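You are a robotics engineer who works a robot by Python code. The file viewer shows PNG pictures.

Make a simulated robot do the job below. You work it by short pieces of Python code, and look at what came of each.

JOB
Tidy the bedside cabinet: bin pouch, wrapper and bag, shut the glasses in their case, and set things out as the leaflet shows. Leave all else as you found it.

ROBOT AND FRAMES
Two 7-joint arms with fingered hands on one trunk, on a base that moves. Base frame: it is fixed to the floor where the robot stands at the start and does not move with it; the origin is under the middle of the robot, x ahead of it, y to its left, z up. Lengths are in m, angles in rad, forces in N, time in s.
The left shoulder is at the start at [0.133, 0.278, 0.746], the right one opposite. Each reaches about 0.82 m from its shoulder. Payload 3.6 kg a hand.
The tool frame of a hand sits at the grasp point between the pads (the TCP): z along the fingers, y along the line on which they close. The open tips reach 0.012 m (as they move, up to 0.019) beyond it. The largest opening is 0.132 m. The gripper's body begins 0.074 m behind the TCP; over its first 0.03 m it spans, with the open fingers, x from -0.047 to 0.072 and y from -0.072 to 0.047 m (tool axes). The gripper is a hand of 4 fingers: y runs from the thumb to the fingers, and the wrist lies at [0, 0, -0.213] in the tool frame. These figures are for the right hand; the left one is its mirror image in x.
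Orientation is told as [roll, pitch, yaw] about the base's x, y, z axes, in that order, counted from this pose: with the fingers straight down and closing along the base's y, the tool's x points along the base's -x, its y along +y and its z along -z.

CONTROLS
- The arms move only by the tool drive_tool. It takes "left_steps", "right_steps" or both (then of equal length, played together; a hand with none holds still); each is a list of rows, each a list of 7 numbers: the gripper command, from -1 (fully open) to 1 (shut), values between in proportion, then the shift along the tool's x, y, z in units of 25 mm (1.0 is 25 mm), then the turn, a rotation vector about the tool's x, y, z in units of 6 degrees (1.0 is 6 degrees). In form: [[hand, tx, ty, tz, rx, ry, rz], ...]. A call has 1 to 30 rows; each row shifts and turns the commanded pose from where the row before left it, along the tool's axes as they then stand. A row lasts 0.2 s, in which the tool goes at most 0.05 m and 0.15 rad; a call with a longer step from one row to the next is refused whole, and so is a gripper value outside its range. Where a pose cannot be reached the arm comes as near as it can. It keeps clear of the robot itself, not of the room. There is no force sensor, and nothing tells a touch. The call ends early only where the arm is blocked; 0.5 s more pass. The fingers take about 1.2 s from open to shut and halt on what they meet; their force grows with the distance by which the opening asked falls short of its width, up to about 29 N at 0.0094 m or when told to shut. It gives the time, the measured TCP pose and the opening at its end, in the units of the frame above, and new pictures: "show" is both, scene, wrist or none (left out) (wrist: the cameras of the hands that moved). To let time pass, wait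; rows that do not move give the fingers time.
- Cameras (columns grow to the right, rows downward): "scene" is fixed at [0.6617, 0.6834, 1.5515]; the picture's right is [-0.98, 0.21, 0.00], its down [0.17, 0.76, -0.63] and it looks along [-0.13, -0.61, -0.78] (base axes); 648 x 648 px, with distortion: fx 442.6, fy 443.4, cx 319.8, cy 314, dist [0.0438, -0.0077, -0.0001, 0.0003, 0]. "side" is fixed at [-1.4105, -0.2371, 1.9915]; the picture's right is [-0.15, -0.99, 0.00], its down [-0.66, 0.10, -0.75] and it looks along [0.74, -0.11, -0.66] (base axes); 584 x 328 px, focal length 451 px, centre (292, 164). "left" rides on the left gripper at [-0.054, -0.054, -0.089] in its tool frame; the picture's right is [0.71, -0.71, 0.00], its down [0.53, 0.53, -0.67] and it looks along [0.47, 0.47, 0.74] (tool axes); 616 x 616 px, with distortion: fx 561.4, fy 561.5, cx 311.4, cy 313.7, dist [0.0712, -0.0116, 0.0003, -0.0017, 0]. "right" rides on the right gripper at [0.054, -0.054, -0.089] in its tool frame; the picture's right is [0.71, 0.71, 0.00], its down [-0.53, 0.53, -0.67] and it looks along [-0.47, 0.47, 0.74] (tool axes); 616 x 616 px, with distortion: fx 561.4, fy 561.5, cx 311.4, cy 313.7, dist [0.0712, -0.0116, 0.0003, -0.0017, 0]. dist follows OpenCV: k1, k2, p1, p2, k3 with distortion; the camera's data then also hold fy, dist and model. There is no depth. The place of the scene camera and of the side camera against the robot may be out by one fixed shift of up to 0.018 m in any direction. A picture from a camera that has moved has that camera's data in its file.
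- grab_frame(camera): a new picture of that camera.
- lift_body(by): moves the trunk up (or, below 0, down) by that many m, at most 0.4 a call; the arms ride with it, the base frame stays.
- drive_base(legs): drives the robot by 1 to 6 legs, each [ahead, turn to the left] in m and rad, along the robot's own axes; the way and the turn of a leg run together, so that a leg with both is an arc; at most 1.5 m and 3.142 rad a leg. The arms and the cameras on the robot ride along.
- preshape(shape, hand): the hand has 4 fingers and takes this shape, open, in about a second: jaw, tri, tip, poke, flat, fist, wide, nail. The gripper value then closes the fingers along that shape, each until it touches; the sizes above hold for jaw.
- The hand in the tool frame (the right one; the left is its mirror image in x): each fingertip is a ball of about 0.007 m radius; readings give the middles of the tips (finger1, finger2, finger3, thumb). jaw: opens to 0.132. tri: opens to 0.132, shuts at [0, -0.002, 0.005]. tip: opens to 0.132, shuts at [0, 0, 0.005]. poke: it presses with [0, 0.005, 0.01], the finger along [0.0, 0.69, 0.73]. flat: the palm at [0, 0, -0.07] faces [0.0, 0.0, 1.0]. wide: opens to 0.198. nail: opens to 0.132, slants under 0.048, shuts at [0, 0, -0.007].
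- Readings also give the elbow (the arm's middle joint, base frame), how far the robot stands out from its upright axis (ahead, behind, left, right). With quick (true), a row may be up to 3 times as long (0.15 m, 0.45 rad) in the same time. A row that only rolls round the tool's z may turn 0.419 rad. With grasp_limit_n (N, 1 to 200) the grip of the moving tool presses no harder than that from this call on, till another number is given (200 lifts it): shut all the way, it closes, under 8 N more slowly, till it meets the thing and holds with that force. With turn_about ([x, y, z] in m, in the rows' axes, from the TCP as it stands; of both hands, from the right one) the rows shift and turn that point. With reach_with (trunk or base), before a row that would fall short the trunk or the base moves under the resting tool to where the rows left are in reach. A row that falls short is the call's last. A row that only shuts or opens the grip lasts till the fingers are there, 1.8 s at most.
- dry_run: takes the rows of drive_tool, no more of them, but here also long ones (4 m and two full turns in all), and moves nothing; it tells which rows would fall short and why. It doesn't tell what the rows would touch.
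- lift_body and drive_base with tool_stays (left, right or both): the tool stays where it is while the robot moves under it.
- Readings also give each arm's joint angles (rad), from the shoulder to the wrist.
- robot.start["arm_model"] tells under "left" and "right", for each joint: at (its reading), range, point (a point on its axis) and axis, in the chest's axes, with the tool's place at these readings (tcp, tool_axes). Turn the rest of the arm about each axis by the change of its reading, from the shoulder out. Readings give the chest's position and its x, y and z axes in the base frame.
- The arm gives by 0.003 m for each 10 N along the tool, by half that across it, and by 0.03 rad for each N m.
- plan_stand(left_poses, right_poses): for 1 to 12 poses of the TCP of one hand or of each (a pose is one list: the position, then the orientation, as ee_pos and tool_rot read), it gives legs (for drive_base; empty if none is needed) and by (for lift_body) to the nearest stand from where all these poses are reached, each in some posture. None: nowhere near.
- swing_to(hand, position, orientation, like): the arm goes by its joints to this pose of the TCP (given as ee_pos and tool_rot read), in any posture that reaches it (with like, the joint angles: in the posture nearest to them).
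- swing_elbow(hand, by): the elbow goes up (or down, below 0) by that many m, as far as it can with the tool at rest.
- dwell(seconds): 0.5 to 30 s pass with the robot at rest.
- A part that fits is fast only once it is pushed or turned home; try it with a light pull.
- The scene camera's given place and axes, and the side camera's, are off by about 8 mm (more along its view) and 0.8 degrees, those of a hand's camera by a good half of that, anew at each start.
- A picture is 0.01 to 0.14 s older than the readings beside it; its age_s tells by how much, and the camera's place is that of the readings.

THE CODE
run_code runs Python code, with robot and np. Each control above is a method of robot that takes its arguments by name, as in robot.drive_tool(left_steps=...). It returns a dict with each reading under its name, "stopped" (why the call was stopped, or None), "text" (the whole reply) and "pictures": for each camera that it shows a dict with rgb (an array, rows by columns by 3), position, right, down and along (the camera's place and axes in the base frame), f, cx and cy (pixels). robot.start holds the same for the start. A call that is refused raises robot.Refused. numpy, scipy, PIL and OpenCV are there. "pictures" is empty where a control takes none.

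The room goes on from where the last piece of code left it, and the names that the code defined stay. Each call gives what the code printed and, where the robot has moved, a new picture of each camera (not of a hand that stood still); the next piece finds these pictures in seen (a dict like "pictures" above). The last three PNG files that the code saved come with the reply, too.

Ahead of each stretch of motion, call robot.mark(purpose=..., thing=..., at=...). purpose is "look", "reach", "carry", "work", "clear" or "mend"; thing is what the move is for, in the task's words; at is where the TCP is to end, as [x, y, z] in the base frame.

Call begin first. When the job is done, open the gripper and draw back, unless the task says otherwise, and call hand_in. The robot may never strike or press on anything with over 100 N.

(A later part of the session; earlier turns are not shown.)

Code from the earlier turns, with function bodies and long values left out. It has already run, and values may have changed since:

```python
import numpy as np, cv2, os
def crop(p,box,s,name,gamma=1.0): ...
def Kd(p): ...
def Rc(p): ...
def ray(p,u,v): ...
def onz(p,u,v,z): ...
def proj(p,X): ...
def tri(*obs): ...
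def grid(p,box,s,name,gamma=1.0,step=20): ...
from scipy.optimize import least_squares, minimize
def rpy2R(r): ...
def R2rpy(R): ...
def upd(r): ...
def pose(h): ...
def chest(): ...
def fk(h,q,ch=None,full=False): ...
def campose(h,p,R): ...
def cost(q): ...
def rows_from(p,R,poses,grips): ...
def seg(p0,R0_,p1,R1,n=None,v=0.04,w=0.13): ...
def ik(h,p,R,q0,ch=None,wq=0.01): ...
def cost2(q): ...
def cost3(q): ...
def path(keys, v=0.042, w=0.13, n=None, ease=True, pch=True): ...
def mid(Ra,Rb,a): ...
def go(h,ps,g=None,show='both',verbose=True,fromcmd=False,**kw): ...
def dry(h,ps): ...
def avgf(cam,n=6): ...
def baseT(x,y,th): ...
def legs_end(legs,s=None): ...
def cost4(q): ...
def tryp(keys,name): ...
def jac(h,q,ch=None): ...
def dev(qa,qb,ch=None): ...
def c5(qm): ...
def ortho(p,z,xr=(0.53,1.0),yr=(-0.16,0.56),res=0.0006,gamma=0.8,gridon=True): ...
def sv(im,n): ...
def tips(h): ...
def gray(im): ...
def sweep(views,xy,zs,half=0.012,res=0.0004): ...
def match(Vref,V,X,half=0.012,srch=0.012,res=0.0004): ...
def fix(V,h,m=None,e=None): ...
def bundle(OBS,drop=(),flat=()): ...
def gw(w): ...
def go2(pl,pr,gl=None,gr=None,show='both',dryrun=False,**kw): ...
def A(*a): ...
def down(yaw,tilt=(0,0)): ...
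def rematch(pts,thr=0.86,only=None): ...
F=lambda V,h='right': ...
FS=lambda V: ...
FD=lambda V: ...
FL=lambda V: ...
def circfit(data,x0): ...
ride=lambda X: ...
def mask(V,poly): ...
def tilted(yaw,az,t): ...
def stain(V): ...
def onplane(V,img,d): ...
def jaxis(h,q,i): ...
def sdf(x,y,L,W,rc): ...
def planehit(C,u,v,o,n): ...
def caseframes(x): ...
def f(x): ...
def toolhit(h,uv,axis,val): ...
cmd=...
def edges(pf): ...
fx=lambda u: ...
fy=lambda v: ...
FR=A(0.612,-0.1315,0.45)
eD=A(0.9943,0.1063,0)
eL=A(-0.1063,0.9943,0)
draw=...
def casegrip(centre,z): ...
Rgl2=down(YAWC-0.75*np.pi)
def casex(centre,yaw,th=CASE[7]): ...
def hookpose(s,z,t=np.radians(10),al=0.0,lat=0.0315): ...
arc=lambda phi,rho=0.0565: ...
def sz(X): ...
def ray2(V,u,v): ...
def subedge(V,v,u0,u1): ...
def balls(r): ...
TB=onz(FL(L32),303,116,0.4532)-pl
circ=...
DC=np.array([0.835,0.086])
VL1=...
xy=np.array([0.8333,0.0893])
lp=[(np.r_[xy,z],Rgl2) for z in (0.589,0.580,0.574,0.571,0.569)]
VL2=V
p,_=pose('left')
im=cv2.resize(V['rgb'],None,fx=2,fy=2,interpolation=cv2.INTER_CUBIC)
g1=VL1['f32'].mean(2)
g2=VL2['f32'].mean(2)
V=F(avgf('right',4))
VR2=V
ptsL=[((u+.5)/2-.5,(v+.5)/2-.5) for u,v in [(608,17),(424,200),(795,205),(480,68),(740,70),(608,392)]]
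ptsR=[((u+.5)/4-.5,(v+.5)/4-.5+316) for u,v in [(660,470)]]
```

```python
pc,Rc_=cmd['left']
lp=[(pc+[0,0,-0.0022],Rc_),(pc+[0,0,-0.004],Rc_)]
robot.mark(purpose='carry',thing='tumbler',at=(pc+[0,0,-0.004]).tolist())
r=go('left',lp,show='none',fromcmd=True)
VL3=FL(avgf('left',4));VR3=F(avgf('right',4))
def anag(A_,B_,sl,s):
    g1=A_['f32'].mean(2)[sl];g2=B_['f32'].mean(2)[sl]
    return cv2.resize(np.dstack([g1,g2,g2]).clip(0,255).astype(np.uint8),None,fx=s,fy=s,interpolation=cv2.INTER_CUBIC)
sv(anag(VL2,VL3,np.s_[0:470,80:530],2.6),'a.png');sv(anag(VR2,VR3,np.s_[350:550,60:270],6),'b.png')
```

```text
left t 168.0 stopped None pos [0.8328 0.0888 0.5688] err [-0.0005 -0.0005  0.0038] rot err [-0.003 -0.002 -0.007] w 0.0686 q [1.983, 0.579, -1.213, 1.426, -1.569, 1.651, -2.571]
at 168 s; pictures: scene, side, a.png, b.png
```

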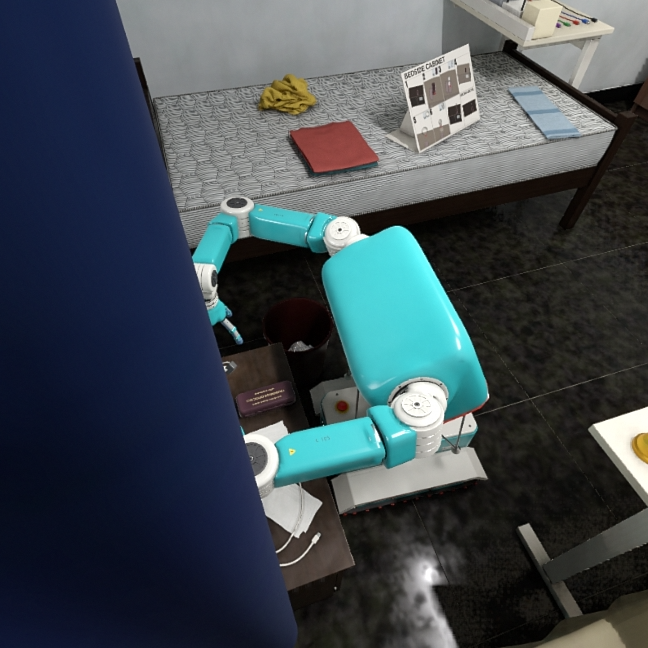

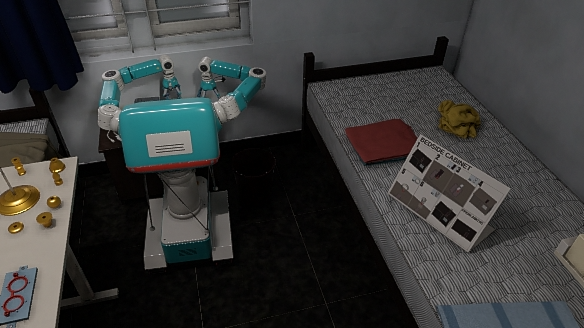

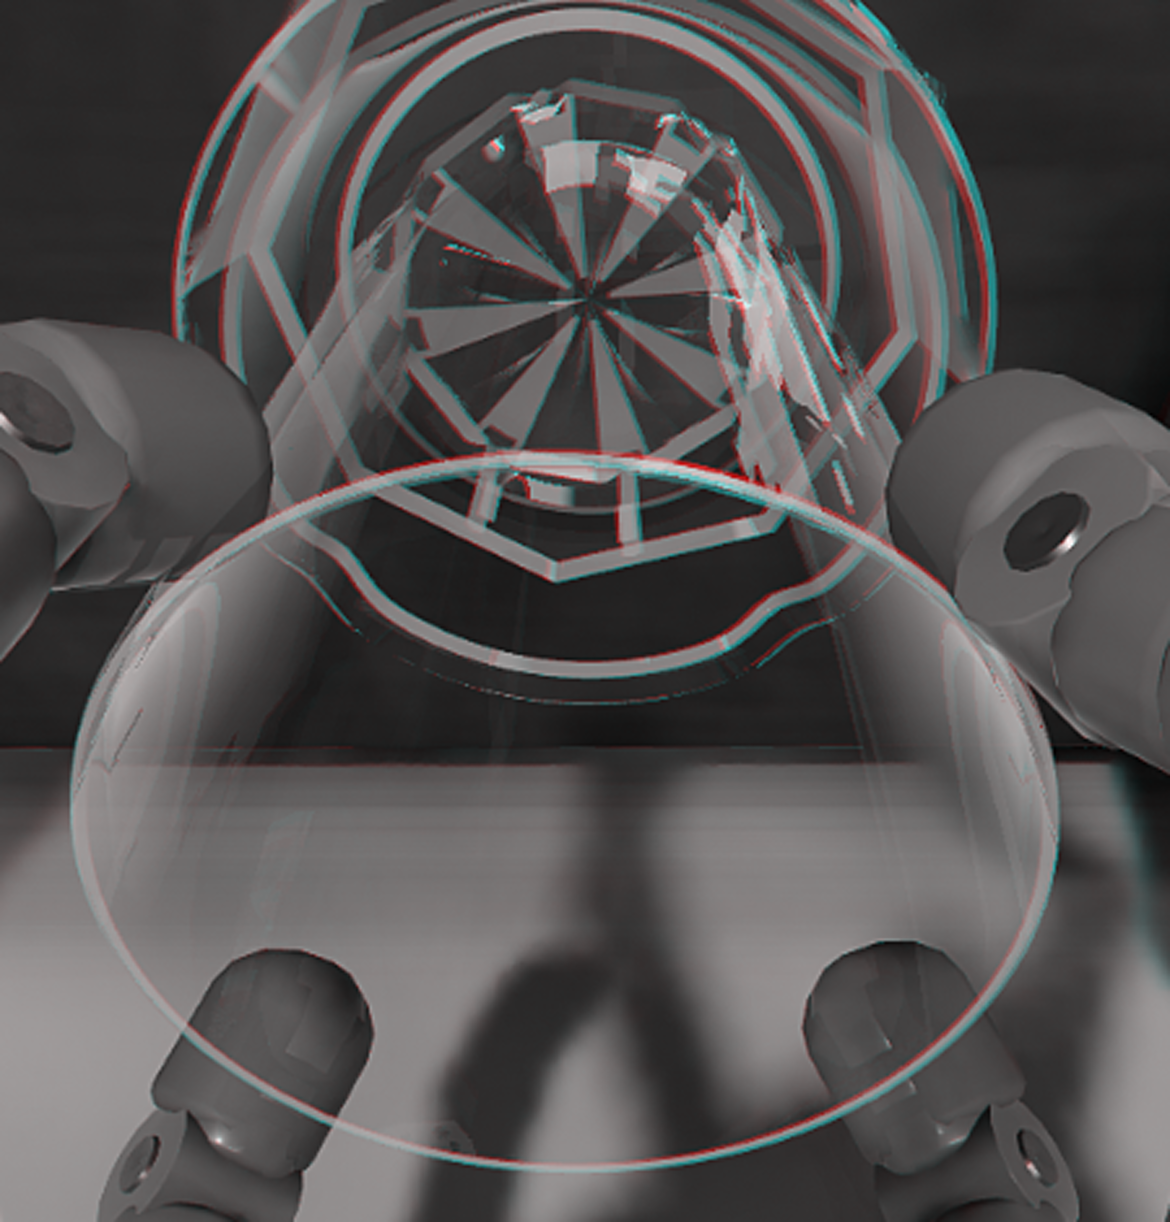

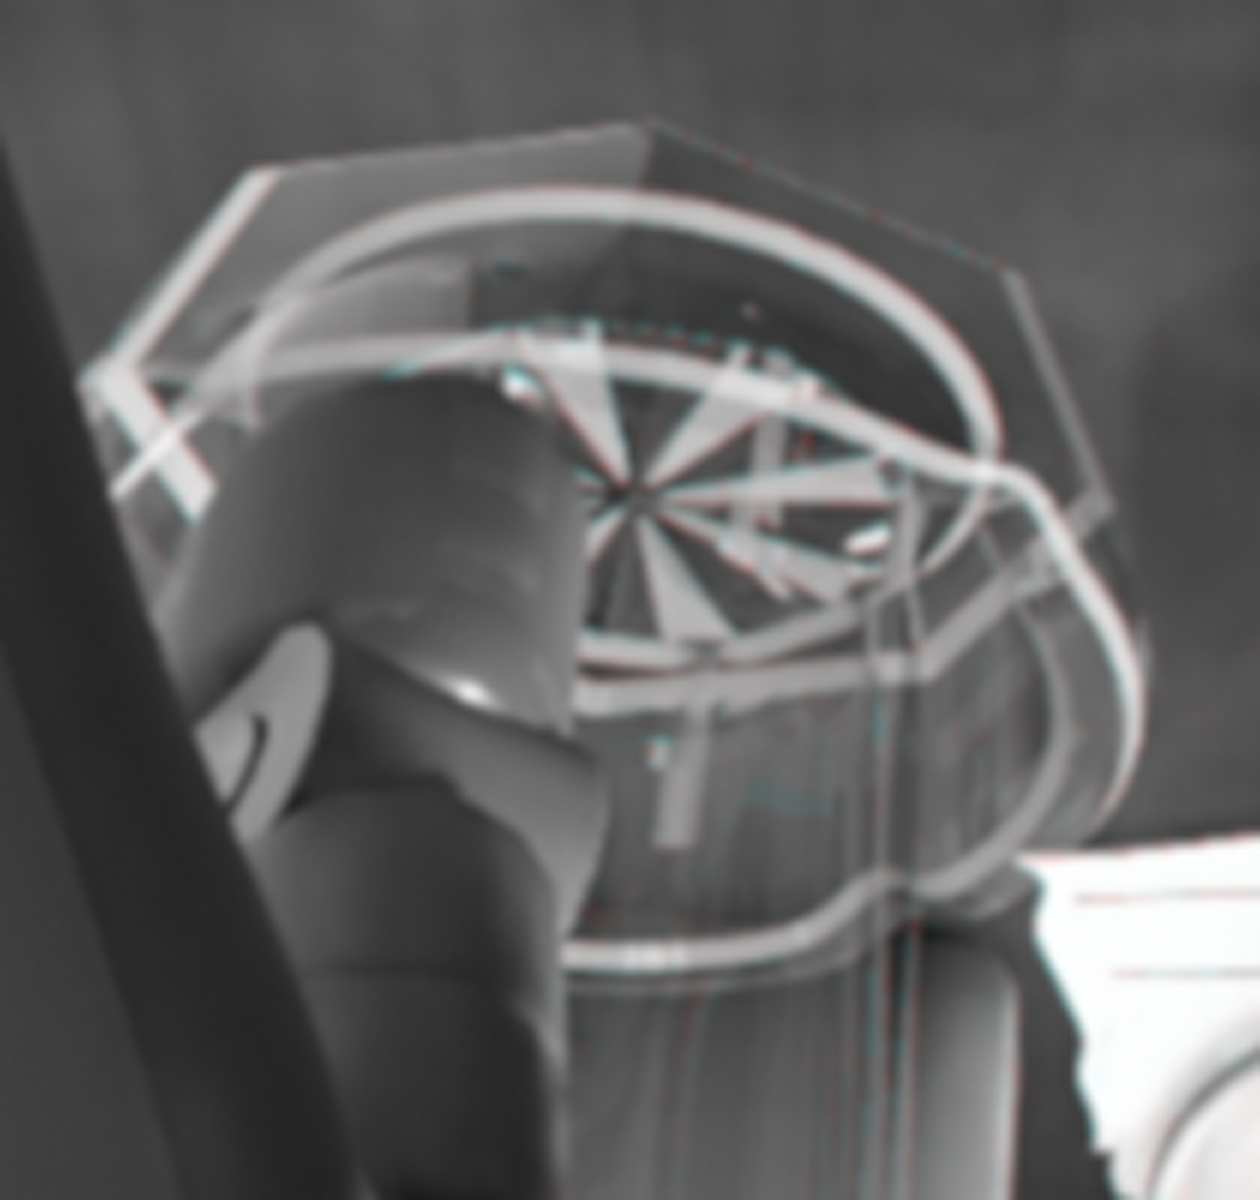

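```python
pc,Rc_=cmd['left']
p0=pc+[0,0,0.0034]
lp=[(p0,Rc_)]*2+[(p0+[0,0,0.012],Rc_),(p0+[0,0,0.036],Rc_)]+path([(p0+[0,0,0.036],Rc_),(np.array([0.812,0.093,0.640]),Rc_),(np.array([0.77,0.10,0.662]),Rc_),(np.array([0.72,0.11,0.67]),Rc_)],v=0.04,ease=False)
gl=[gw(0.098)]*3+list(np.linspace(gw(0.104),-1,len(lp)-3))
for q,g in zip(lp,gl): print(q[0].round(3),round(g,2))
t=dry('left',lp);print(t)
if 'short' not in t:
    robot.mark(purpose='clear',thing='tumbler',at=lp[-1][0].tolist())
    r=go('left',lp,g=gl,show='none',fromcmd=True)
    print(r['left_elbow'])
    VL4=FL(avgf('left',4));VR4=F(avgf('right',4));VS4=FS(avgf('scene',4))
    sv(cv2.resize(VL4['rgb'],None,fx=2,fy=2,interpolation=cv2.INTER_CUBIC),'a.png')
    sv(cv2.resize(VR4['rgb'],None,fx=2,fy=2,interpolation=cv2.INTER_CUBIC),'b.png')
```

```text
[0.833 0.089 0.568] -0.48
[0.833 0.089 0.568] -0.48
[0.833 0.089 0.58 ] -0.48
[0.833 0.089 0.604] -0.58
[0.816 0.092 0.635] -0.68
[0.788 0.097 0.656] -0.79
[0.754 0.103 0.666] -0.89
[0.72 0.11 0.67] -1.0
every row is in reach
left t 170.8 stopped None pos [0.7214 0.1119 0.6687] err [ 0.0014  0.0019 -0.0013] rot err [-0.004 -0.    -0.007] w 0.132 q [2.173, 0.773, -1.141, 1.864, -1.281, 1.726, -2.231]
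[0.6992, 0.397, 0.8311]
at 171 s; pictures: scene, left, side, a.png, b.png
```

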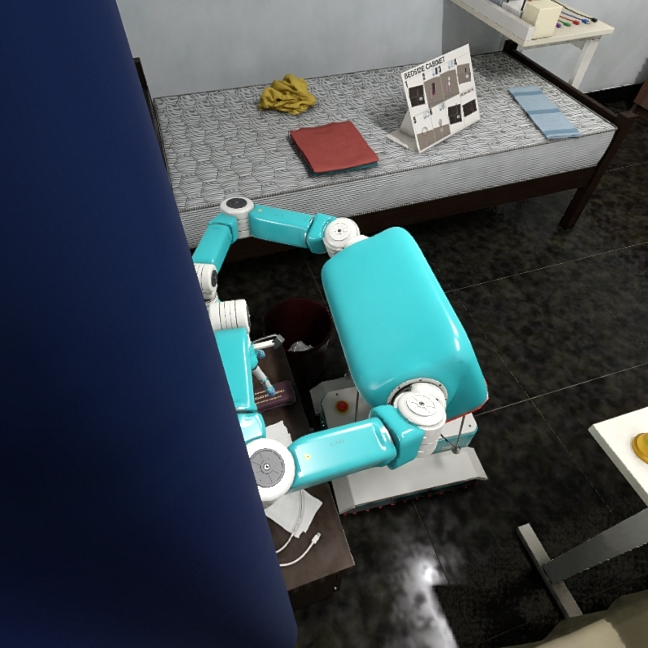

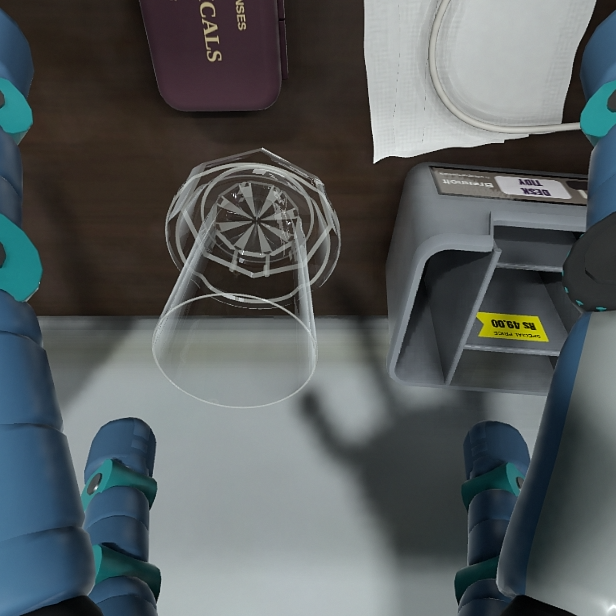

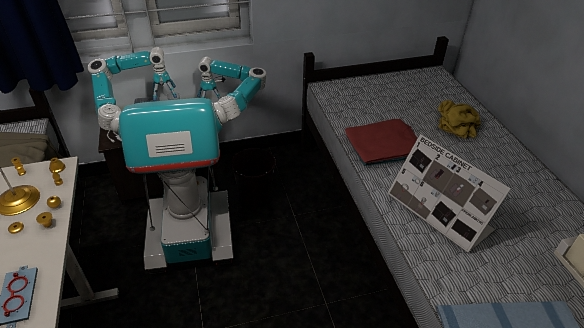

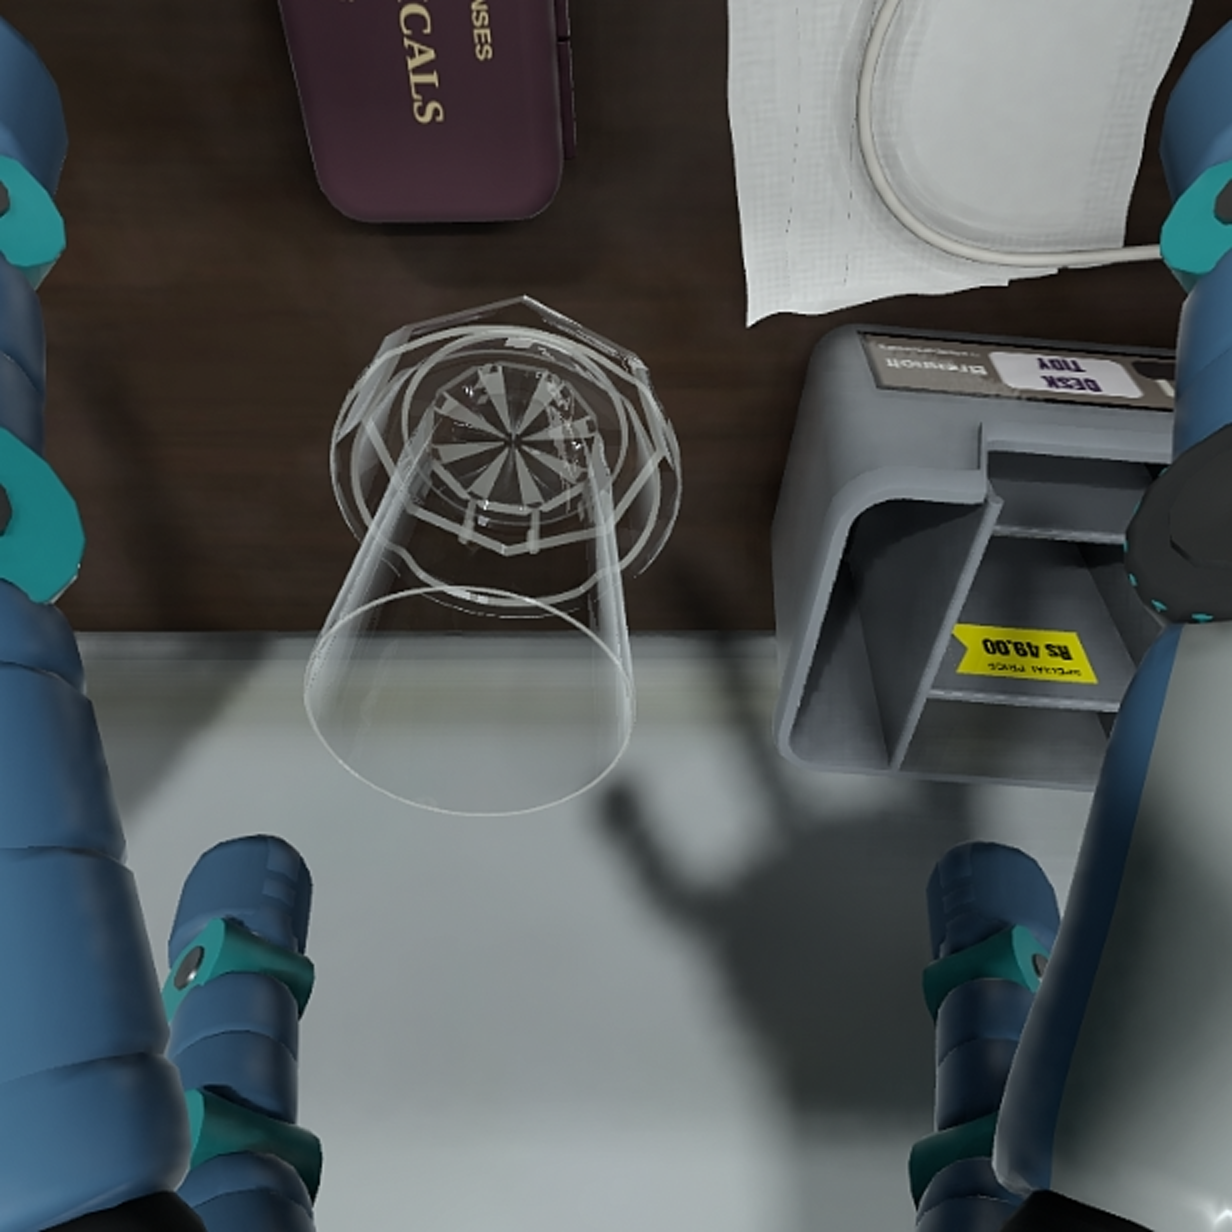

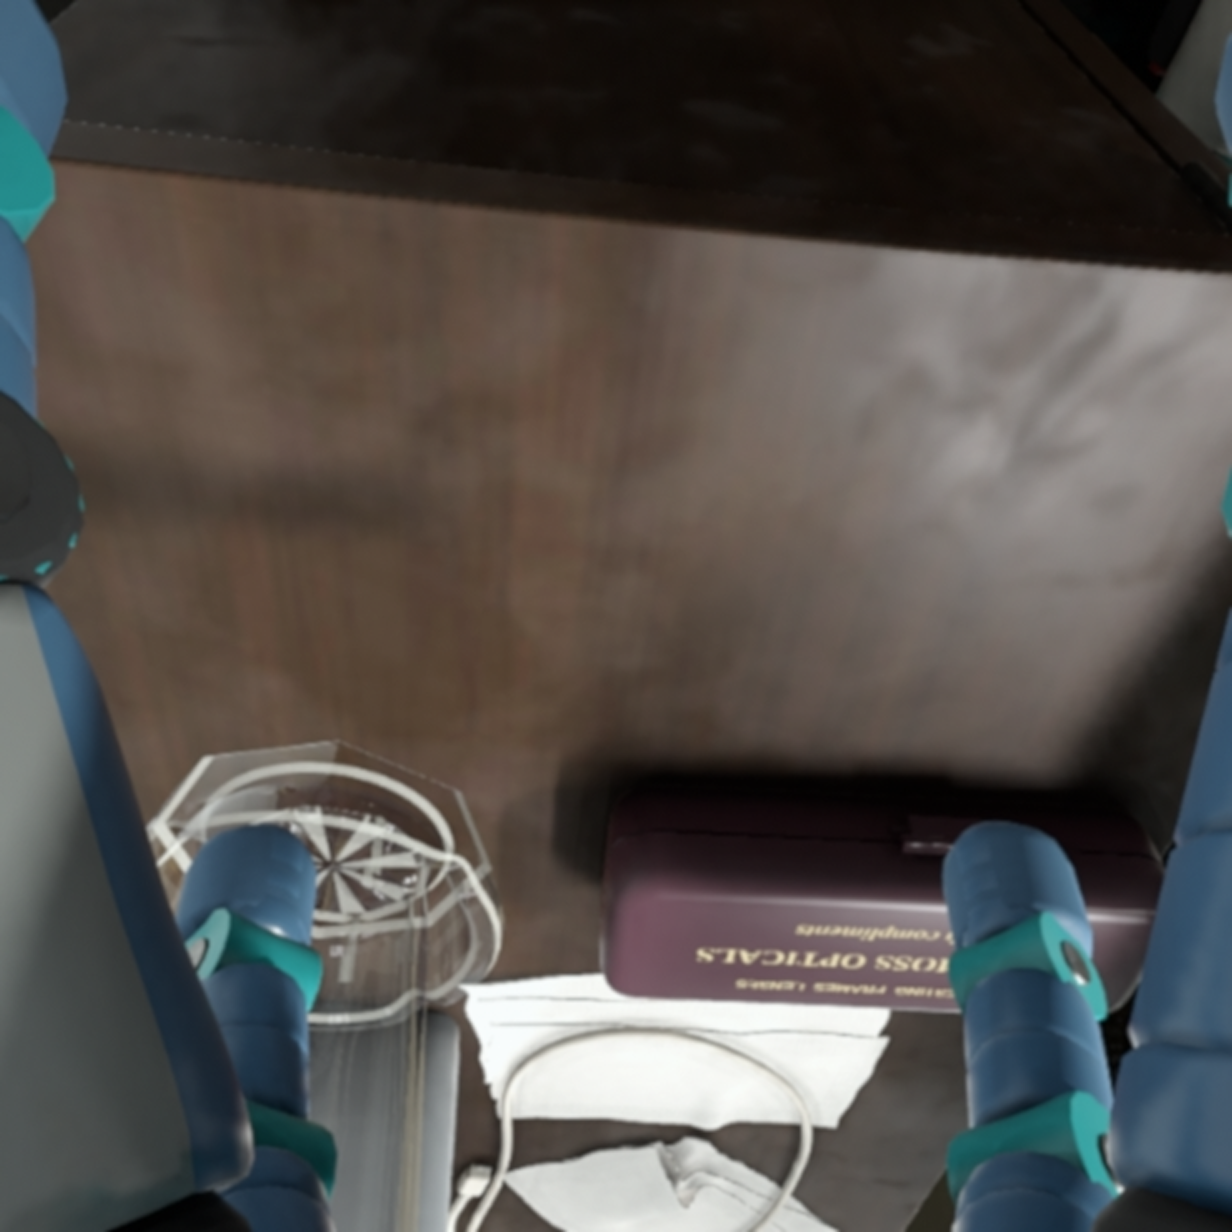

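```python
def P2(l): return [((u+.5)/2-.5,(v+.5)/2-.5) for u,v in l]
c,_=tri((VL4,*P2([(514,441)])[0]),(VR4,*P2([(331,866)])[0]));print('tumbler base',c,_)
rimp=P2([(306,690),(634,715),(470,588),(485,814),(350,772),(600,775),(590,630),(350,615)])
def f(x): return [np.linalg.norm(onz(VL4,u,v,0.5765)[:2]-x[:2])-x[2] for u,v in rimp]
s=least_squares(f,[0.835,0.087,0.038]);print('tumbler rim',s.x,np.abs(s.fun).max())
dp=P2([(332,455),(681,470),(510,617),(400,358),(630,360),(650,562)])
def f(x): return [np.linalg.norm(onz(VL4,u,v,0.483)[:2]-x[:2])-x[2] for u,v in dp]
s2=least_squares(f,[0.835,0.087,0.051]);print('dish rim',s2.x,np.abs(s2.fun).max())
d=np.r_[s2.x[:2],0.45]-FR;print('dish from front, from right',d@eD,d@eL)
S=avgf('scene',10)
a_=S['f32'][35:160,385:495];sv(cv2.resize(a_.clip(0,255).astype(np.uint8),None,fx=9,fy=9,interpolation=cv2.INTER_LANCZOS4),'a.png')
b_=S['f32'][280:610,200:380];sv(cv2.resize((255*(b_/255)**0.6).astype(np.uint8),None,fx=4,fy=4,interpolation=cv2.INTER_CUBIC),'b.png')
import os;print(sorted(x for x in os.listdir('.') if x.endswith('png')))
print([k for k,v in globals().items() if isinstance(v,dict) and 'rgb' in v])
```

```text
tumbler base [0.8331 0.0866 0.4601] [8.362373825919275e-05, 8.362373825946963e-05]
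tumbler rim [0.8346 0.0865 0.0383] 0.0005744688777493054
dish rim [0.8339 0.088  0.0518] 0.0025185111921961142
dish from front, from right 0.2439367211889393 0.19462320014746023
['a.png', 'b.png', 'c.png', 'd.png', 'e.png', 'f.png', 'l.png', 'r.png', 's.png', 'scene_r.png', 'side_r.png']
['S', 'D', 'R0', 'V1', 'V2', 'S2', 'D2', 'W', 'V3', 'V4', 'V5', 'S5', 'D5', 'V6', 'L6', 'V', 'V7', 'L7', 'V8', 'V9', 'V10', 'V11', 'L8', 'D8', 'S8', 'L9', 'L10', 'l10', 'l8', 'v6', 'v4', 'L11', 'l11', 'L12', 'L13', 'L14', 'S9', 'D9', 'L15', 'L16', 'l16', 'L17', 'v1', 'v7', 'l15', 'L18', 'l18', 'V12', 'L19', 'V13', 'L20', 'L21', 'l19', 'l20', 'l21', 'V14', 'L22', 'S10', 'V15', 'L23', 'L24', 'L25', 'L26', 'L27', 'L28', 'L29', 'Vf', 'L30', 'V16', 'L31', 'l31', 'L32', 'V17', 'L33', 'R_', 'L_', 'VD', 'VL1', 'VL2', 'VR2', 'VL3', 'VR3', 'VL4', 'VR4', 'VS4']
at 171 s; pictures: a.png, b.png
```

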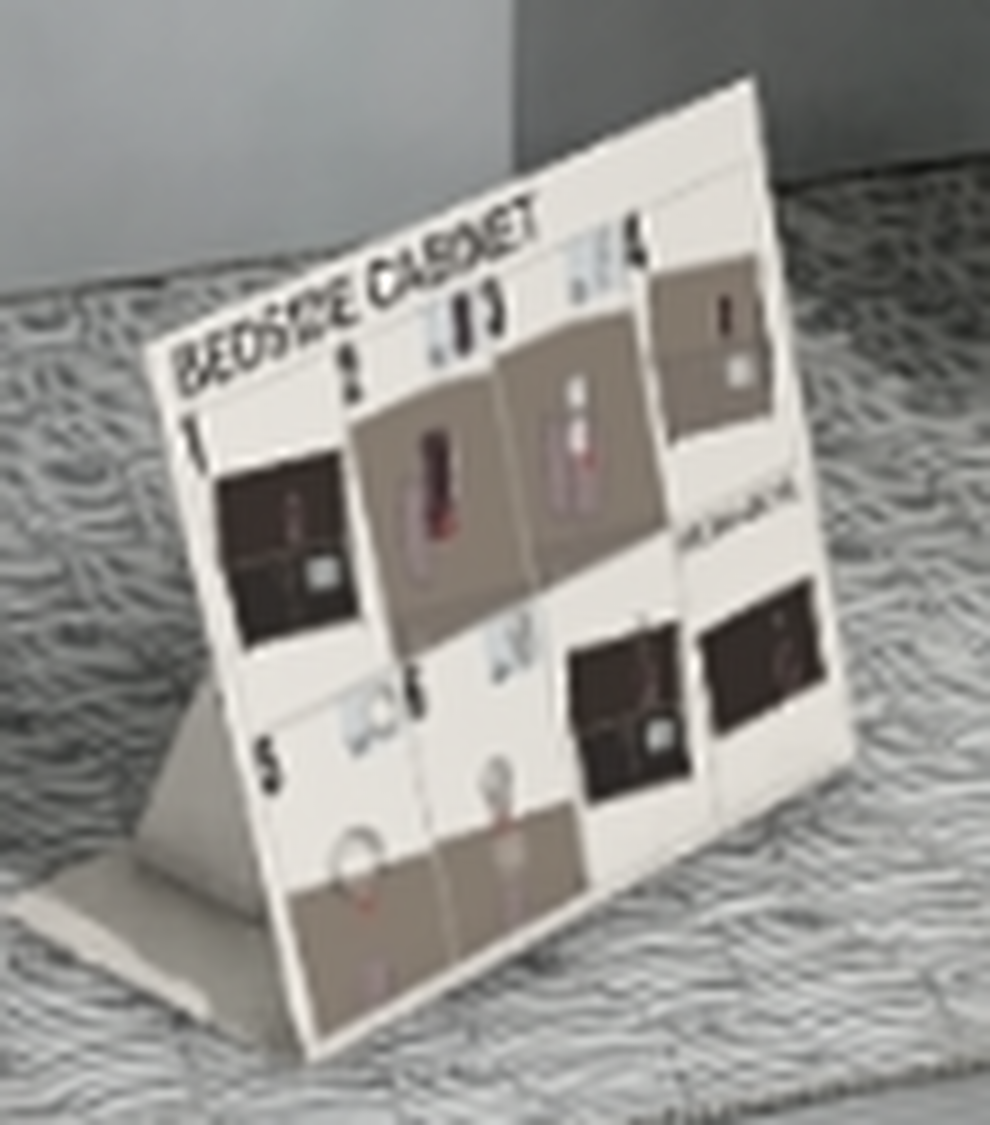

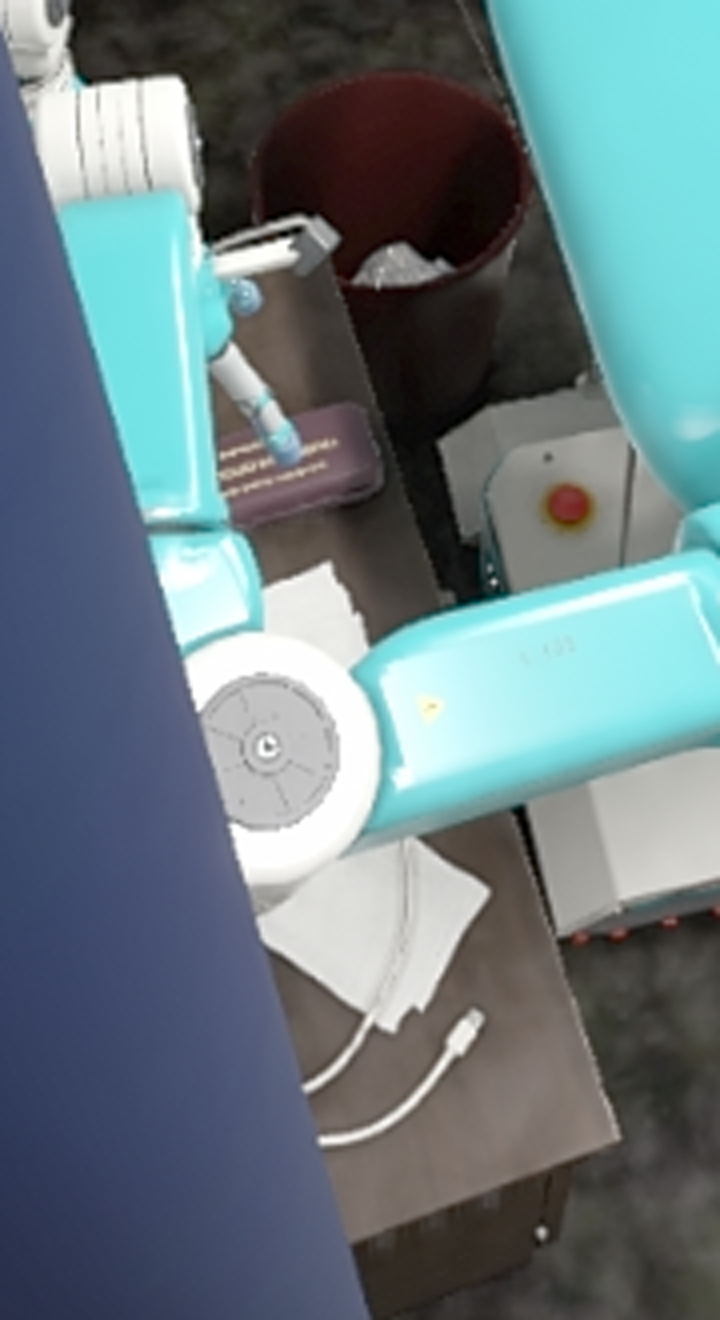

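Request:
hand_in()

```text
Handed in.
```

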